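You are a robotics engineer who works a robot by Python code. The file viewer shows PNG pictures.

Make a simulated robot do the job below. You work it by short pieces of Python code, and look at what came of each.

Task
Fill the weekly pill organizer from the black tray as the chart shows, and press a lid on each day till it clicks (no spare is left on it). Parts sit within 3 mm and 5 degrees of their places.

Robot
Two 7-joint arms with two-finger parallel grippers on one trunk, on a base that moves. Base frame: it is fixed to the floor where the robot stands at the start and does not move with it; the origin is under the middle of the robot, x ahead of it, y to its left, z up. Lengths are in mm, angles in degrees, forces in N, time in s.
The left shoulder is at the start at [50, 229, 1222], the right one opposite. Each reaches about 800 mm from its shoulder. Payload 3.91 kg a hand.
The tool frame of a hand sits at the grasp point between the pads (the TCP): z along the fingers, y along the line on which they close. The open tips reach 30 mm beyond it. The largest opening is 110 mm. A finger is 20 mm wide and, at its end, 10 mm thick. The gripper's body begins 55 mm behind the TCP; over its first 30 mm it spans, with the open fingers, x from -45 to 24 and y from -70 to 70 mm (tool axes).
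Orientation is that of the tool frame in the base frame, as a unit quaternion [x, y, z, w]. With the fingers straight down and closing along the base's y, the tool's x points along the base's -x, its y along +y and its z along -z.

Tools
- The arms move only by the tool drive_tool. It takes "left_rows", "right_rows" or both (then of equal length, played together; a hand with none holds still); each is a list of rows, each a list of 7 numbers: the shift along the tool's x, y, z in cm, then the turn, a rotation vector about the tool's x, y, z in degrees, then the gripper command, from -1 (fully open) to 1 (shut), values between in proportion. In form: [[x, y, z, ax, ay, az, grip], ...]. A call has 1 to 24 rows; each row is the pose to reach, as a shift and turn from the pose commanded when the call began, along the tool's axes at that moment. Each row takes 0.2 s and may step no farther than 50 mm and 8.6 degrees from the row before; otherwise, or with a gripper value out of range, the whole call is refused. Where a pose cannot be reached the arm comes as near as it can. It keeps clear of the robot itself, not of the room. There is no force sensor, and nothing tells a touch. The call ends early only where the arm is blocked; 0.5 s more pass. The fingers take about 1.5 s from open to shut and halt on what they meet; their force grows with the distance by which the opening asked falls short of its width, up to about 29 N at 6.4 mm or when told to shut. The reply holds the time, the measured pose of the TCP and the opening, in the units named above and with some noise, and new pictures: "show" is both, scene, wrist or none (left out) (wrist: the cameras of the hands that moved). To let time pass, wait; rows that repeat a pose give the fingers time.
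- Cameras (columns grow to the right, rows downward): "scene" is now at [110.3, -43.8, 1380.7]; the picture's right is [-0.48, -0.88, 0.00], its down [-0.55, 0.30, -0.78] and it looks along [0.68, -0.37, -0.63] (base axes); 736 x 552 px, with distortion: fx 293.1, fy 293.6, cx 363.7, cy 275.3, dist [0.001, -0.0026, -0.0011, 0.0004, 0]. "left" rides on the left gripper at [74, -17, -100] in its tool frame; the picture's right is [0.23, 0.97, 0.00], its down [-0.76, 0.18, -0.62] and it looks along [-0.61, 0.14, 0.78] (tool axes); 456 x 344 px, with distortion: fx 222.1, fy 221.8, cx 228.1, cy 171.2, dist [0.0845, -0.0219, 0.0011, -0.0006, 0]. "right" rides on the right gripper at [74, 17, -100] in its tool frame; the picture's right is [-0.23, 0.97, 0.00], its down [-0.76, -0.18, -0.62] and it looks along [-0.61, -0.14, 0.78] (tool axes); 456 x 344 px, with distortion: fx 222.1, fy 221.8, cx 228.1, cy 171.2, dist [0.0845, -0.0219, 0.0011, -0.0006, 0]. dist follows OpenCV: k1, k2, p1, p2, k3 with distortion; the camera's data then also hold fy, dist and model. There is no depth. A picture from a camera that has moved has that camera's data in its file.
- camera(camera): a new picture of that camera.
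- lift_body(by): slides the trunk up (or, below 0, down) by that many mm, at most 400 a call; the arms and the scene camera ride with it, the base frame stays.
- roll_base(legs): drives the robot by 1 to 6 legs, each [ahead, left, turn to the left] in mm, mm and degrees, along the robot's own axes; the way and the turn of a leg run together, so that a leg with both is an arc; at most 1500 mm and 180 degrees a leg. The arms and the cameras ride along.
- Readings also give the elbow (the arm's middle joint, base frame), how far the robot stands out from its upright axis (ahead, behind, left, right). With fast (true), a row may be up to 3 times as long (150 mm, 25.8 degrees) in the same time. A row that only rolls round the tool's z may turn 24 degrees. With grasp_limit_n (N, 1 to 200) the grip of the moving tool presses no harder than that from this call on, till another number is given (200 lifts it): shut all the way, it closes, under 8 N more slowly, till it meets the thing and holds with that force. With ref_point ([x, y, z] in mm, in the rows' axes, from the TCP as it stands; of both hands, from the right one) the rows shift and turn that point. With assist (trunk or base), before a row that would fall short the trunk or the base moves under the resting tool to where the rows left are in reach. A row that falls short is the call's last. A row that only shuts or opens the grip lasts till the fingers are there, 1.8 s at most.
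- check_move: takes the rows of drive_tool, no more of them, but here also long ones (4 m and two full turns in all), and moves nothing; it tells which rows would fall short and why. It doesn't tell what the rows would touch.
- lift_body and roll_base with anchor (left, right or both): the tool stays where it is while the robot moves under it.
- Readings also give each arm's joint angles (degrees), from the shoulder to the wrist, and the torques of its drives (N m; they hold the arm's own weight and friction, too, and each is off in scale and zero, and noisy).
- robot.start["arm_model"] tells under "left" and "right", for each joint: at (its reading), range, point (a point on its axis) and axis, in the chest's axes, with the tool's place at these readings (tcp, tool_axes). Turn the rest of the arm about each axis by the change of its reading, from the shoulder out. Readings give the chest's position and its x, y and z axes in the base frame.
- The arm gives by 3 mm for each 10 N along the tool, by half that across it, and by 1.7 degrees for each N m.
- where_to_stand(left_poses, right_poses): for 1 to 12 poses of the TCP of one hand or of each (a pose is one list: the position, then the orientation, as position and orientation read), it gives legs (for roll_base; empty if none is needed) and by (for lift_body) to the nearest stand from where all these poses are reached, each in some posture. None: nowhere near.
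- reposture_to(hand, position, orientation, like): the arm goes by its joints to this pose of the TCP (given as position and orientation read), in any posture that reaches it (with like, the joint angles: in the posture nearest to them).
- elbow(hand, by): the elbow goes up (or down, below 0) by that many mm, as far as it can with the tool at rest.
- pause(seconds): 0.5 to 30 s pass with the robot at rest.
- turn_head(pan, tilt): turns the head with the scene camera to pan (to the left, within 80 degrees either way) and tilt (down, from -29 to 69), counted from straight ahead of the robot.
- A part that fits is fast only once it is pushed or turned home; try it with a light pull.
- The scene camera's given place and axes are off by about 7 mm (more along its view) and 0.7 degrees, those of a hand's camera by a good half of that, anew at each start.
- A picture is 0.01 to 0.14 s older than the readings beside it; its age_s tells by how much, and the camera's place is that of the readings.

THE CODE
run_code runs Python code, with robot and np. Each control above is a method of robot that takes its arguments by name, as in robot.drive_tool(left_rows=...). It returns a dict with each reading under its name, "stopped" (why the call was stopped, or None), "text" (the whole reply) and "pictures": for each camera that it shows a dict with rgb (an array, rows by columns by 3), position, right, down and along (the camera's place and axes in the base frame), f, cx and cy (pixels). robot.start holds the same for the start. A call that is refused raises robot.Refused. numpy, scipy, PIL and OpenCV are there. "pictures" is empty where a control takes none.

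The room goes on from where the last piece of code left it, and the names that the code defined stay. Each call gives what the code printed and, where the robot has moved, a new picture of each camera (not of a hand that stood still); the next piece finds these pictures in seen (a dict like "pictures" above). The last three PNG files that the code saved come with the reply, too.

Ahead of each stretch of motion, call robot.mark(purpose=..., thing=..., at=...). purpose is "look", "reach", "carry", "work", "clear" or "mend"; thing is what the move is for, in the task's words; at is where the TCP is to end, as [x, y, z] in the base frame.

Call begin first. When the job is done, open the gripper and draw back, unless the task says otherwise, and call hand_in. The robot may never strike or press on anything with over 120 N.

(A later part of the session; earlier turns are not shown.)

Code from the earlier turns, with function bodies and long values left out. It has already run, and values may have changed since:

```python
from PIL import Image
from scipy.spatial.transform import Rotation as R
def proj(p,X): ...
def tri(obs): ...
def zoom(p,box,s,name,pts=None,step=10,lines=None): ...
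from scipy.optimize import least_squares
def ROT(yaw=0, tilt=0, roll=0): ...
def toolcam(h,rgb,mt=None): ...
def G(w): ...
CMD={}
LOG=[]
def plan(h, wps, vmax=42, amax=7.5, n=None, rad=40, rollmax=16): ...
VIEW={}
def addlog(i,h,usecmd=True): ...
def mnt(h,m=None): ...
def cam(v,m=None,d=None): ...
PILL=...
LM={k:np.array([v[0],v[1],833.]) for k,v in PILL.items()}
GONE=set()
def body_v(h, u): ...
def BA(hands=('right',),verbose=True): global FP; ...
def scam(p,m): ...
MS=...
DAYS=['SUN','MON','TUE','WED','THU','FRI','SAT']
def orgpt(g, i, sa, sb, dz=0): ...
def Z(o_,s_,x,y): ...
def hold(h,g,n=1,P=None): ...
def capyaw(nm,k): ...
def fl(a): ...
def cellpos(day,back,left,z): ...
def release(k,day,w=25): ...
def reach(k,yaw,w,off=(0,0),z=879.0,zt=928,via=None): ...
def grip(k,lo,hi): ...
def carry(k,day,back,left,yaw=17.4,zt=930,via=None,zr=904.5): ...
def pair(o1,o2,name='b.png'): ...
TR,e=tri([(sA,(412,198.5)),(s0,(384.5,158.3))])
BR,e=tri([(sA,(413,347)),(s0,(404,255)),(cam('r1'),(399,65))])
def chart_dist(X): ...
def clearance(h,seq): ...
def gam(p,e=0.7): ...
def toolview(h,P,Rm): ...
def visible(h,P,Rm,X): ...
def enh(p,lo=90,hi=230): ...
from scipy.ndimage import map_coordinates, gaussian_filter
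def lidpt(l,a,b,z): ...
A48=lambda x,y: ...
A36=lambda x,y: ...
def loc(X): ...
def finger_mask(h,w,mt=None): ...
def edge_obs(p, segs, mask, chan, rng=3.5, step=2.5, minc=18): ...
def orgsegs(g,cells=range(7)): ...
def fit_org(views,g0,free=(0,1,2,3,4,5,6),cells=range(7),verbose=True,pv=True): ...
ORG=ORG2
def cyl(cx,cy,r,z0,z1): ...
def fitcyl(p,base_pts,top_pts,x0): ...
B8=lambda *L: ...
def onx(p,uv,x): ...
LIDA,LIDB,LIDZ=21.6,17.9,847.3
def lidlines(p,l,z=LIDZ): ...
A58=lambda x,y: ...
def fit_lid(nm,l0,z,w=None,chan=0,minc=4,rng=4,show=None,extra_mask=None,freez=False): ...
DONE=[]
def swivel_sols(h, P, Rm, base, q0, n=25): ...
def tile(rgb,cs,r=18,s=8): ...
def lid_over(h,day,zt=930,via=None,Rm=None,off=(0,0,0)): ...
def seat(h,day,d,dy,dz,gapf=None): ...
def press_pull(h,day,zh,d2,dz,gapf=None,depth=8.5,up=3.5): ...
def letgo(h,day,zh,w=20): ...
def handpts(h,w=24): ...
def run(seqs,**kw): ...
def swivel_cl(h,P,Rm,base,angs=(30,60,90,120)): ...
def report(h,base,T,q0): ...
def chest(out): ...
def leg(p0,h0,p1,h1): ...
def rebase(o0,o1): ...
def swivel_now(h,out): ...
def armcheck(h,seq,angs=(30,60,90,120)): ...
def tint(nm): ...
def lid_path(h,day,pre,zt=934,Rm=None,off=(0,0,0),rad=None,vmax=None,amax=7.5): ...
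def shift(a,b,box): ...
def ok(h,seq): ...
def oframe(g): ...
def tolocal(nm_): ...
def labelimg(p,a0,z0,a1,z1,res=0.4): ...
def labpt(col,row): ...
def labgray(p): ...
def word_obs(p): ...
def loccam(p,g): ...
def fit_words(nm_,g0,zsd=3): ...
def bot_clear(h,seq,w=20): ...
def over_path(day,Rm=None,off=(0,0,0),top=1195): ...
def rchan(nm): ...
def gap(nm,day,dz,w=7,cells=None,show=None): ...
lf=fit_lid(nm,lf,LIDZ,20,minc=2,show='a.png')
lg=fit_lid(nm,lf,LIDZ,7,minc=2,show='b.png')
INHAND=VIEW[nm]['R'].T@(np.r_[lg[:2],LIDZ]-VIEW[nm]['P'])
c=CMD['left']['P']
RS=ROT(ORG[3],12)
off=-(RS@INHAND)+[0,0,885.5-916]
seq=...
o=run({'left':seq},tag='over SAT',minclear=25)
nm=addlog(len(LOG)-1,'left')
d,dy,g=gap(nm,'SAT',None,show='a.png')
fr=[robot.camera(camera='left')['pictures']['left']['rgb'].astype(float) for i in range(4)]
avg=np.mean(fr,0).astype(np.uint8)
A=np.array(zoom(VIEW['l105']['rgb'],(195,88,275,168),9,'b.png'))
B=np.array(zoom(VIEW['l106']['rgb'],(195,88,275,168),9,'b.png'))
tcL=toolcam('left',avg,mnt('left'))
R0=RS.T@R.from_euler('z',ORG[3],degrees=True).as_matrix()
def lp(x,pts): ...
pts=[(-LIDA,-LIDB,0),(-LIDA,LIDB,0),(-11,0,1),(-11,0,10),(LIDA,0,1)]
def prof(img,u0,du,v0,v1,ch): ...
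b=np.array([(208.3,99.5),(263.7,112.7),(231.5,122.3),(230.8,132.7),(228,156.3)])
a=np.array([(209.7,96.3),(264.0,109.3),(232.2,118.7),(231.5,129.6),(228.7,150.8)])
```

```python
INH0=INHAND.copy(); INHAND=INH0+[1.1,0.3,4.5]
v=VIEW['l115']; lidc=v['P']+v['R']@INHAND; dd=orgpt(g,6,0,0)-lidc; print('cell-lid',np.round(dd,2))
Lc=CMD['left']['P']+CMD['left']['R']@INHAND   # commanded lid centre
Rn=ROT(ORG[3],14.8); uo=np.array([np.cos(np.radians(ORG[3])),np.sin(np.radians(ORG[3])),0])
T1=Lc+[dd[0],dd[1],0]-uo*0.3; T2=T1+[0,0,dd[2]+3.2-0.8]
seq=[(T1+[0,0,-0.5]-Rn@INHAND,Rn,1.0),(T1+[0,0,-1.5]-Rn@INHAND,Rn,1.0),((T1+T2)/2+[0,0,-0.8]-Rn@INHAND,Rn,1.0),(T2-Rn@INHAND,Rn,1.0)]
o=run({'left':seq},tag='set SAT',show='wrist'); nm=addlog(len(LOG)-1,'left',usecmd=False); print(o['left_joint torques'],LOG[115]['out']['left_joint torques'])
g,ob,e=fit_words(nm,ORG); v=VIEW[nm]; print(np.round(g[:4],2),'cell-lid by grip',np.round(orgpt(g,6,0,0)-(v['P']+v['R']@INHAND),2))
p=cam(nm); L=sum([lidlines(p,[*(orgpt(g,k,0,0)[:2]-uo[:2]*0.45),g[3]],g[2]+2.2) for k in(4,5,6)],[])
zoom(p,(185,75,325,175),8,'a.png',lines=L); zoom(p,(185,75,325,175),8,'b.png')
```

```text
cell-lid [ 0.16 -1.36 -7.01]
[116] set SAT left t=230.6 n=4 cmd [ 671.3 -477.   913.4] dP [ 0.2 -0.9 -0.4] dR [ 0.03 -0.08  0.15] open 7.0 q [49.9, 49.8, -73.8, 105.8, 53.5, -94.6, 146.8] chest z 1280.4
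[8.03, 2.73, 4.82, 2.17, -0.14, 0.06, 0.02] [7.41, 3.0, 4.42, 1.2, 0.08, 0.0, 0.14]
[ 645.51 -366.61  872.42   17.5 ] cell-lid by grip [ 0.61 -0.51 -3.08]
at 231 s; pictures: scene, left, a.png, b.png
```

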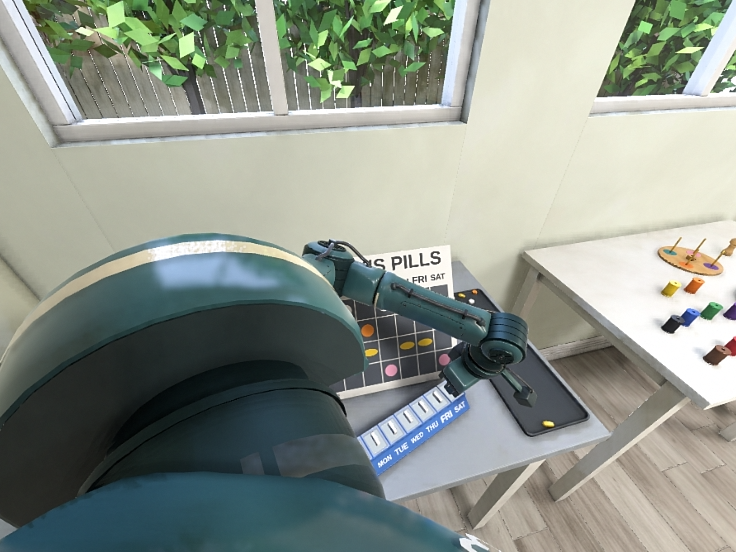

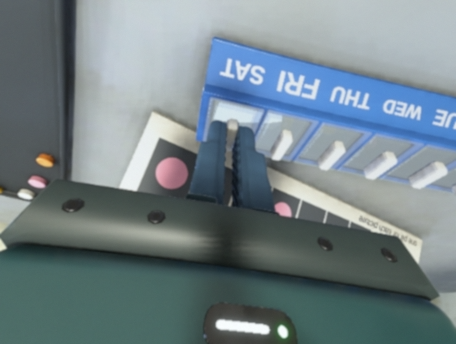

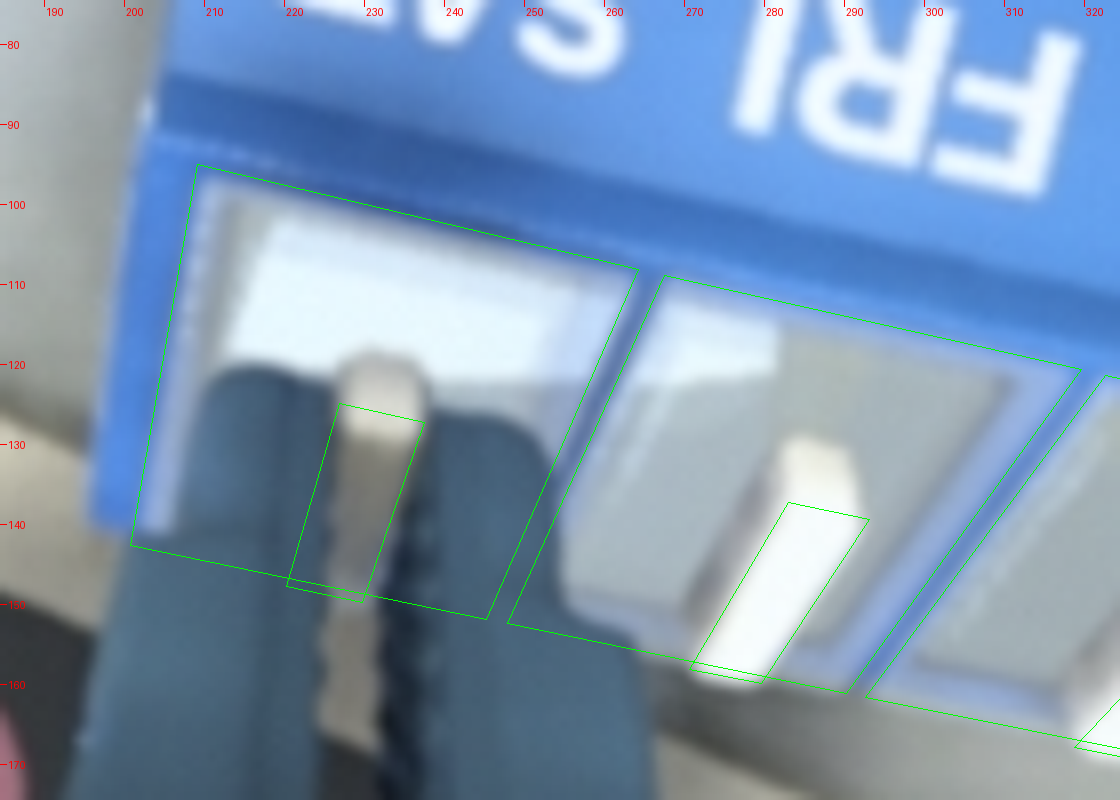

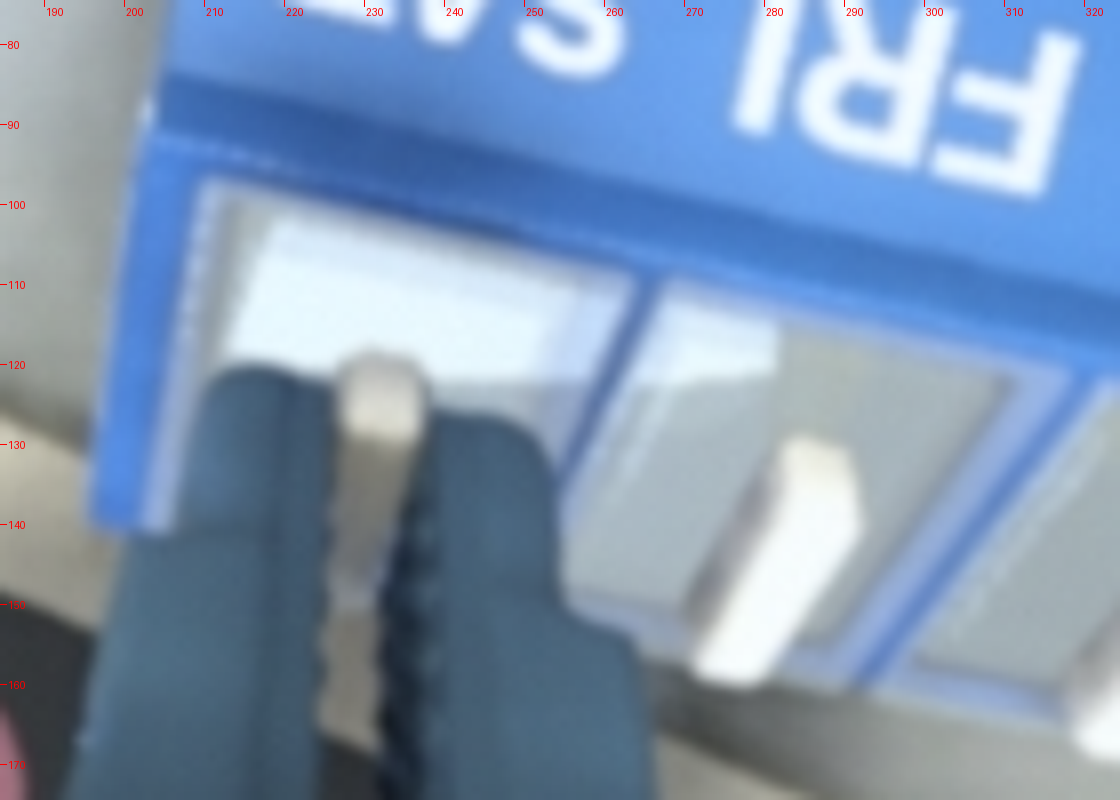

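```python
ORG[:2]=g[:2];ORG[3]=g[3]
cc=orgpt(g,6,0,0)-uo*0.4; X=np.r_[cc[:2]+(CMD['left']['P']-VIEW[nm]['P'])[:2]*0.6,908.9]
robot.mark(purpose="mend",thing="lid on SAT: take a full grip after it slid in the fingers",at=fl(X))
P0=CMD['left']['P'].copy(); R0_=CMD['left']['R'].copy()
seq=[(P0,R0_,G(17))]+[(P0+(X-P0)*t+[0,0,1.5*np.sin(np.pi*t)],ROT(ORG[3],14.8*(1-t)),G(17)) for t in(0.15,0.5,0.85,1.0)]
o=run({'left':seq},tag='regrip SAT',show='wrist'); nm=addlog(len(LOG)-1,'left'); print(o['left_joint torques'])
g,ob,e=fit_words(nm,ORG); v=VIEW[nm]; print(np.round(g[:4],2),'cell in tool',np.round(v['R'].T@(orgpt(g,6,0,0)-v['P']),2))
l=fit_lid(nm,[*orgpt(g,6,0,0)[:2],g[3]],g[2]+3.2,17,chan=rchan(nm),minc=4,rng=2.5); print(orgpt(g,6,0,0)[:2]-l[:2],g[3]-l[2])
p=cam(nm); L=sum([lidlines(p,[*(orgpt(g,k,0,0)[:2]-uo[:2]*0.45),g[3]],g[2]+2.2)[:1] for k in(4,5,6)],[])
zoom(p,(185,75,325,175),8,'a.png',lines=L)
```

```text
[117] regrip SAT left t=232.3 n=5 cmd [ 678.9 -475.2  908.9] dP [-0.   0.1 -1.2] dR [ 0.03 -0.23  0.22] open 16.8 q [46.6, 57.5, -69.6, 105.5, 63.9, -79.7, 138.5] chest z 1280.8
[8.55, 4.36, 5.86, 1.96, 0.04, 0.15, -0.03]
[ 644.36 -366.68  872.73   17.5 ] cell in tool [ 0.84  0.11 35.65]
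lid fit l117 [ 678.08 -475.09   18.23  875.93] n/edge [ 0  5 20  6] res [0.   0.28 0.02 0.25]
[ 0.49768767 -0.10868666] -0.7342219807371677
at 232 s; pictures: scene, left, a.png
```

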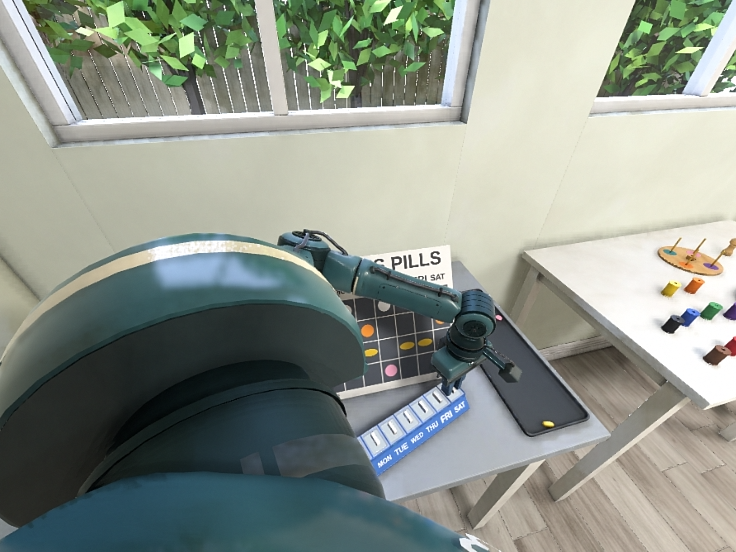

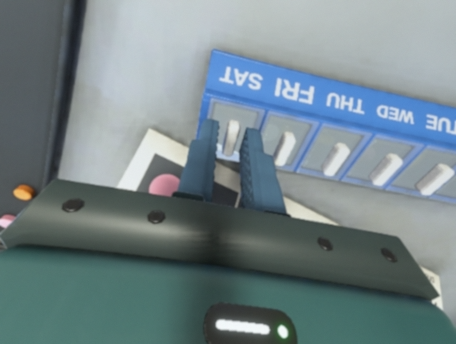

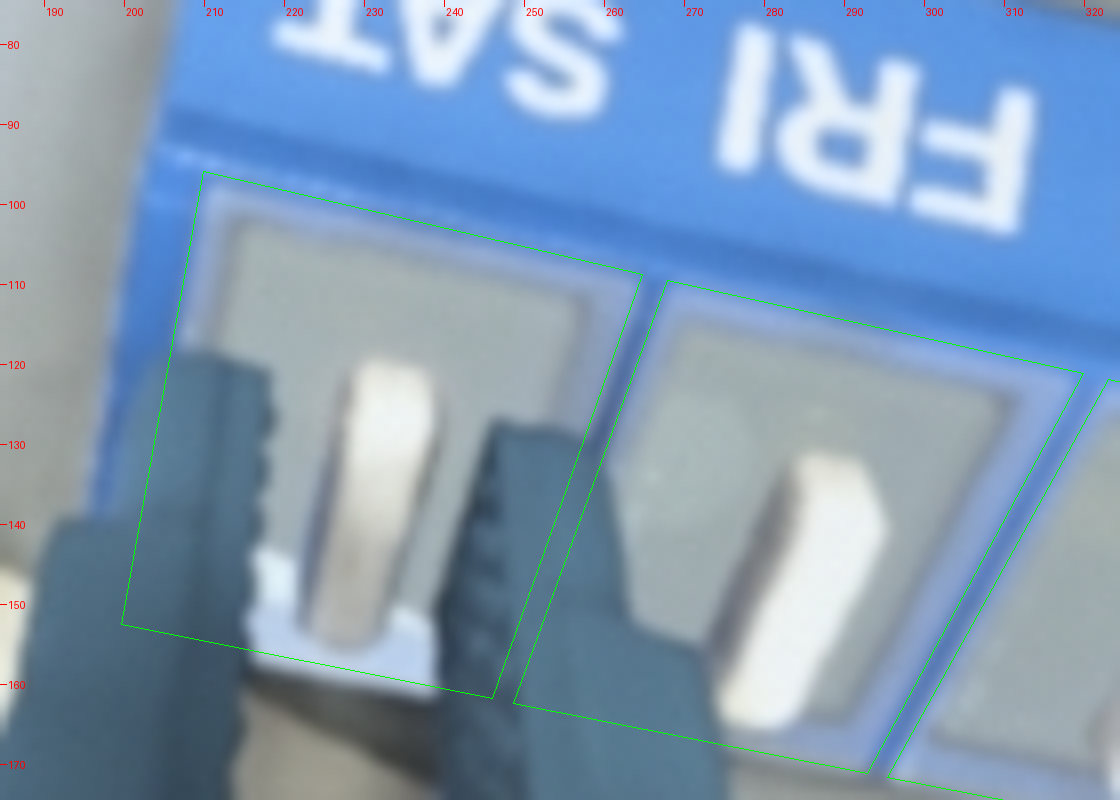

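```python
o=run({'left':hold('left',1.0)},tag='grip SAT',grasp_limit_n=25,show='wrist'); nm=addlog(len(LOG)-1,'left')
assert 3<o['left_opening']<11
INHAND=np.array([1.2,0,32.45]); d2,dy2,g=gap(nm,'SAT',None)
zh=907.8
dp,du=press_pull('left','SAT',zh,np.zeros(3),None,up=4.2,depth=8.5)
n=len(LOG)-1; a,b,c_=f'l{n-2}',f'l{n-1}',f'l{n}'
print('grip->press',shift(a,b,(215,60,265,92)),'press->pull',shift(b,c_,(215,60,265,92)),'far',shift(b,c_,(360,90,440,130)),'hand z',[round(VIEW[k]['P'][2],1) for k in(a,b,c_)])
print('lid in hand shift',shift(a,b,(222,112,243,134)),shift(b,c_,(222,112,243,134)))
```

```text
[118] grip SAT left t=233.2 n=1 cmd [ 678.9 -475.2  908.9] dP [-0.1  0.2 -1.4] dR [ 0.24 -0.08  0.33] open 7.3 q [46.6, 57.4, -69.6, 105.4, 63.9, -79.8, 138.5] chest z 1280.8
lid fit l118 [ 678.29 -475.35   18.11  875.65] n/edge [ 0  7 20  6] res [0.   0.25 0.01 0.3 ]
org [ 644.45 -366.99  872.73   17.52] [3, 4, 5, 6] 0.04 cell-lid [ 0.4  -0.15 -2.92] -0.59 by grip [ 0.33 -0.3  -2.92]
[119] press SAT left t=234.1 n=3 cmd [ 678.9 -475.2  899.3] dP [-0.2  0.1  8.2] dR [ 0.02 -0.11  0.22] open 7.3 q [46.4, 57.3, -69.5, 105.1, 63.7, -79.6, 138.3] chest z 1282.0
[3.55, 1.83, 0.98, -1.25, -0.62, 1.2, -0.05]
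lid fit l119 [ 678.42 -475.32   18.    874.98] n/edge [ 0  7 20  6] res [ 0.    0.15 -0.01  0.3 ]
org [ 644.71 -366.97  872.2    17.44] [3, 4, 5, 6] 0.03 cell-lid [ 0.39 -0.19 -2.78] -0.56 by grip [ 0.29 -0.28 -2.78]
[120] pull SAT left t=235.1 n=3 cmd [ 678.9 -475.2  912. ] dP [ 0.7 -0.4 -2.7] dR [ 0.02 -0.11  0.1 ] open 7.3 q [46.5, 57.6, -69.2, 106.0, 63.8, -80.0, 138.7] chest z 1280.4
[9.33, 4.41, 6.23, 2.45, -0.03, 0.02, 0.11]
lid fit l120 [ 678.81 -475.85   18.09  877.29] n/edge [ 0  7 20  6] res [ 0.    0.21 -0.03  0.34]
org [ 645.45 -367.31  873.21   17.44] [3, 4, 5, 6] 0.08 cell-lid [ 0.74 -0.01 -4.08] -0.65 by grip [ 0.61 -0.18 -4.08]
grip->press [0.21 0.07] press->pull [-0.37 -0.09] far [-1.55 -0.65] hand z [np.float64(908.1), np.float64(907.4), np.float64(909.7)]
lid in hand shift [0.03 0.03] [ 0.03 -0.09]
at 235 s; pictures: scene, left, b.png
```

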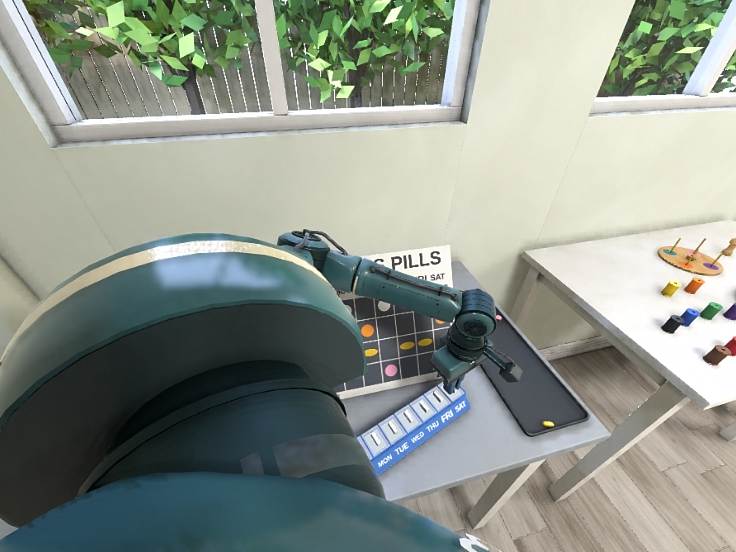

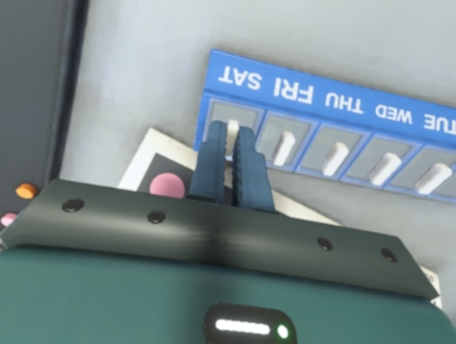

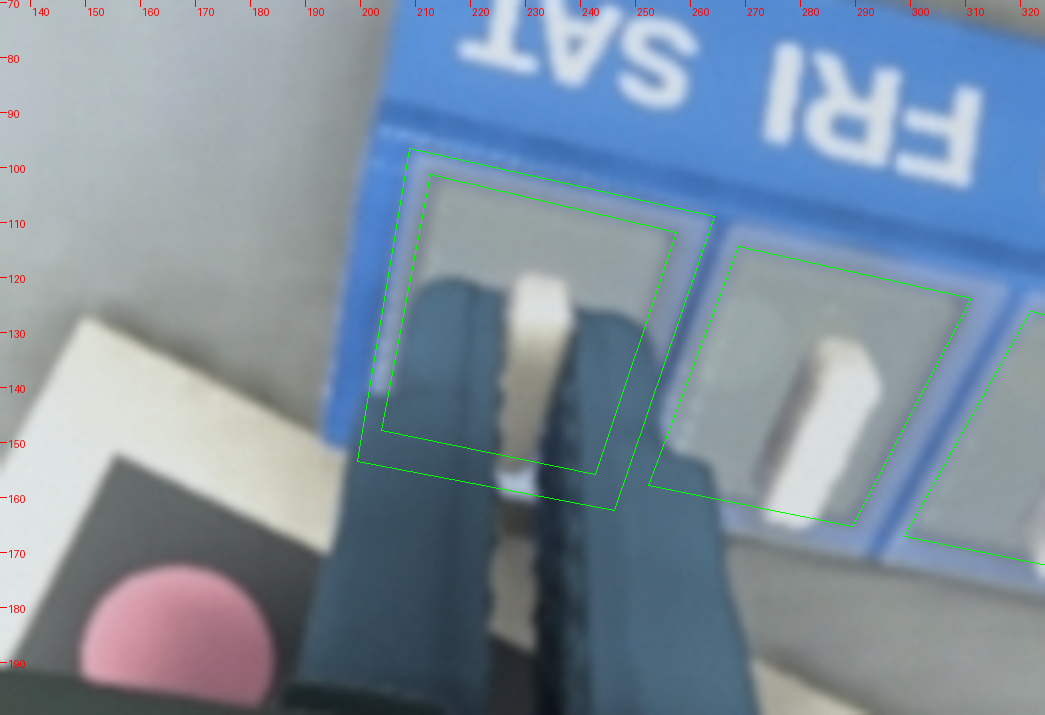

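```python
DONE.append('SAT')
nm=letgo('left','SAT',908.0)
c=CMD['left']['P']
robot.mark(purpose="clear",thing="hands clear of the pill organizer",at=[615,-440,1040])
sl=plan('left',[((c[0],c[1],948),None,None),((615,-440,1040),ROT(17.5),100)],rad=20,vmax=[22,26],n=9)
sl=[(P,Rm,g_) for P,Rm,g_ in sl]; sl[-1]=(sl[-1][0],sl[-1][1],-1.0)
sr=[(CMD['right']['P'].copy(),CMD['right']['R'].copy(),-1.0)]*len(sl)
o=run({'left':sl,'right':sr},tag='draw back'); nm=addlog(len(LOG)-1,'left')
g,ob,e=fit_words(nm,ORG); print(np.round(g[:4],2),ob,e,o['left_opening'],o['right_opening'])
p=cam(nm); L=sum([lidlines(p,[*(orgpt(g,k,0,0)[:2]-uo[:2]*0.45),g[3]],g[2]+2.2)[:1] for k in range(7)],[])
zoom(p,(150,20,456,190),4,'a.png',lines=L)
for k in range(7):
    l=fit_lid(nm,[*orgpt(g,k,0,0)[:2],g[3]],g[2]+2.2,110,chan=rchan(nm),minc=3,rng=2); print(DAYS[k],np.round(l[:2]-orgpt(g,k,0,0)[:2],1),round(l[2]-g[3],1))
sc=scam(o['pictures']['scene'],MS); zoom(sc,(330,230,620,480),4,'b.png',pts=[proj(sc,X) for X in(TR,BR)]+[proj(sc,LM[k]) for k in PILL if k not in GONE])
```

```text
[121] release SAT left t=235.9 n=3 cmd [ 678.9 -475.2  908.5] dP [ 0.8 -0.8 -1.8] dR [ 0.02 -0.11  0.1 ] open 19.9 q [46.3, 57.3, -69.3, 105.4, 63.6, -79.8, 138.5] chest z 1280.6
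[122] draw back left t=238.2 n=9 cmd [ 615. -440. 1040.] dP [-0.3  0.  -0.1] dR [ 0.05 -0.34  0.11] open 109.5 q [56.5, 58.6, -63.1, 127.4, 75.0, -98.3, 155.9] chest z 1281.3
[122] draw back right t=238.2 n=9 cmd [ 244.6 -551.7 1019.9] dP [1.7 1.1 0.8] dR [-0.15 -0.21  0.15] open 110.1 q [78.3, 47.5, -91.6, 123.1, -102.3, 85.6, -56.4] chest z 1281.3
[ 644.07 -367.73  871.62   17.23] [0, 1, 2, 3, 4, 5, 6] 0.5827438764796113 109.5 110.1
lid fit l122 [ 611.48 -261.01   16.88  873.82] n/edge [ 0 13 20 25] res [0.   2.01 0.05 0.21]
SUN [ 1.1 -2. ] -0.4
lid fit l122 [ 621.62 -294.45   18.63  873.82] n/edge [ 0 19 20  7] res [ 0.    0.14 -0.01  1.67]
MON [0.  0.8] 1.4
lid fit l122 [ 632.76 -330.67   17.1   873.82] n/edge [ 7 25 20  6] res [1.97 0.06 0.1  1.8 ]
TUE [-0.1  0.8] -0.1
lid fit l122 [ 644.15 -367.11   15.92  873.82] n/edge [ 0 25 20 16] res [0.   0.23 0.03 1.75]
WED [0.1 0.6] -1.3
lid fit l122 [ 655.66 -403.54   16.31  873.82] n/edge [ 0 25 20 22] res [ 0.    0.5  -0.    1.55]
THU [0.4 0.4] -0.9
lid fit l122 [ 666.67 -440.15   16.49  873.82] n/edge [ 0 25 20 25] res [ 0.    0.89 -0.01  1.35]
FRI [0.1 0. ] -0.7
lid fit l122 [ 678.18 -476.64   18.02  873.82] n/edge [ 0 25 20 25] res [ 0.    0.77 -0.01  0.95]
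SAT [ 0.4 -0.2] 0.8
at 238 s; pictures: scene, right, left, a.png, b.png
```

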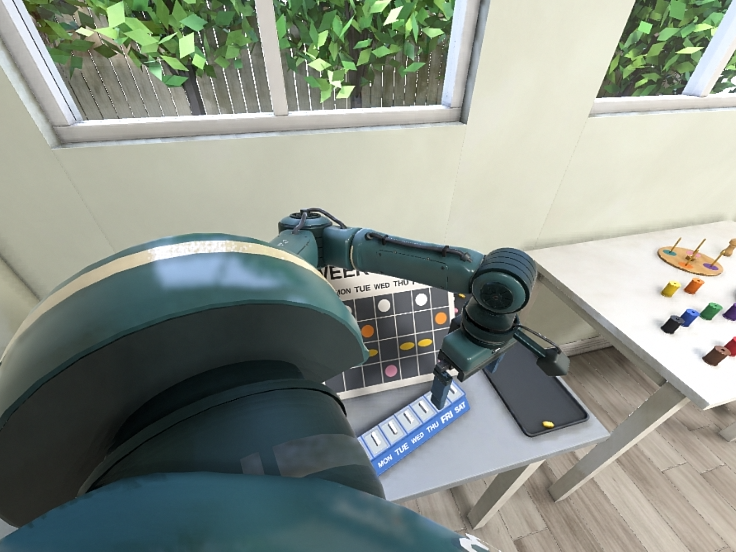

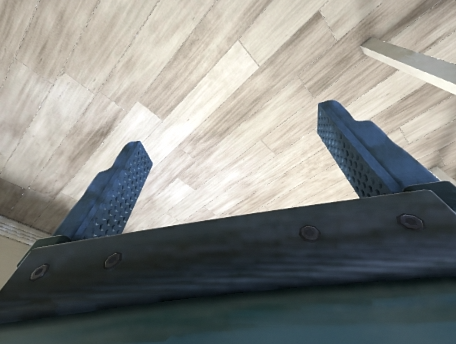

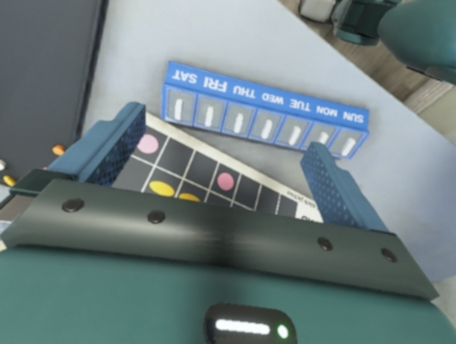

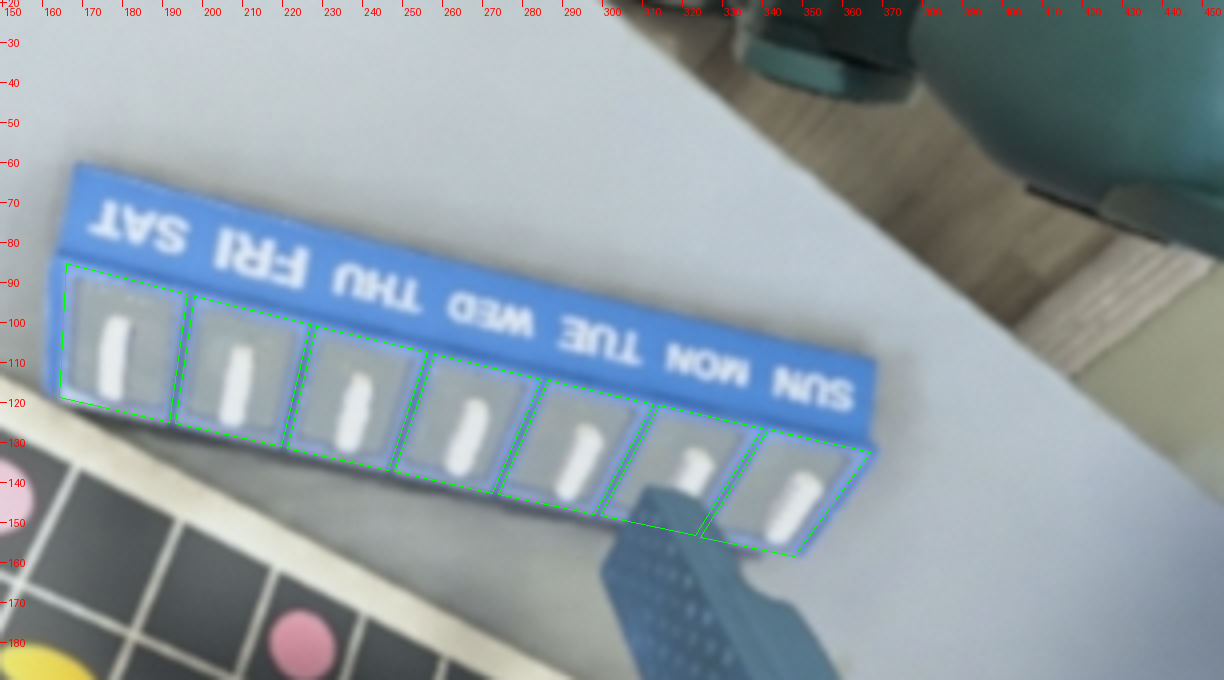

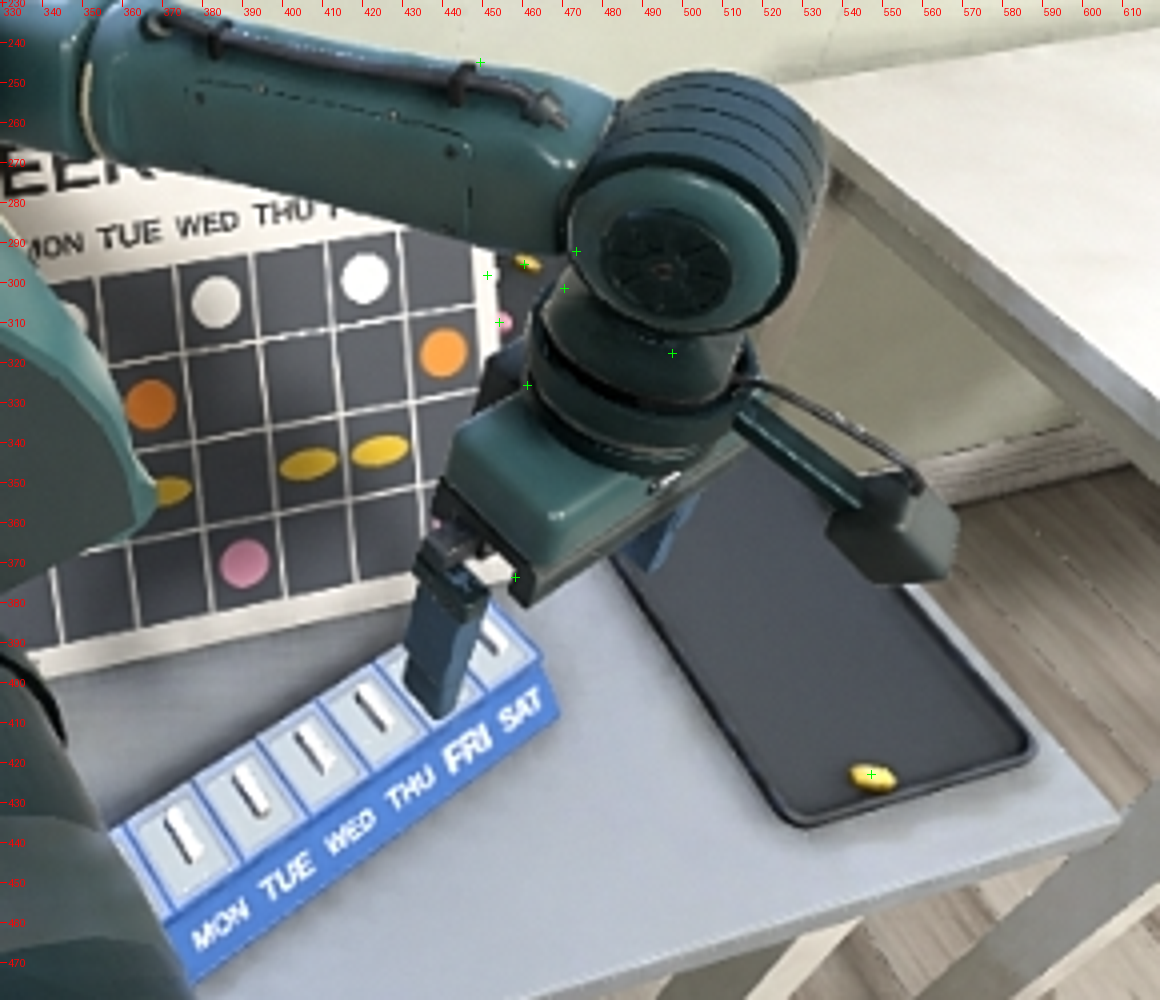

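Request:
hand_in()

```text
Handed in.
```

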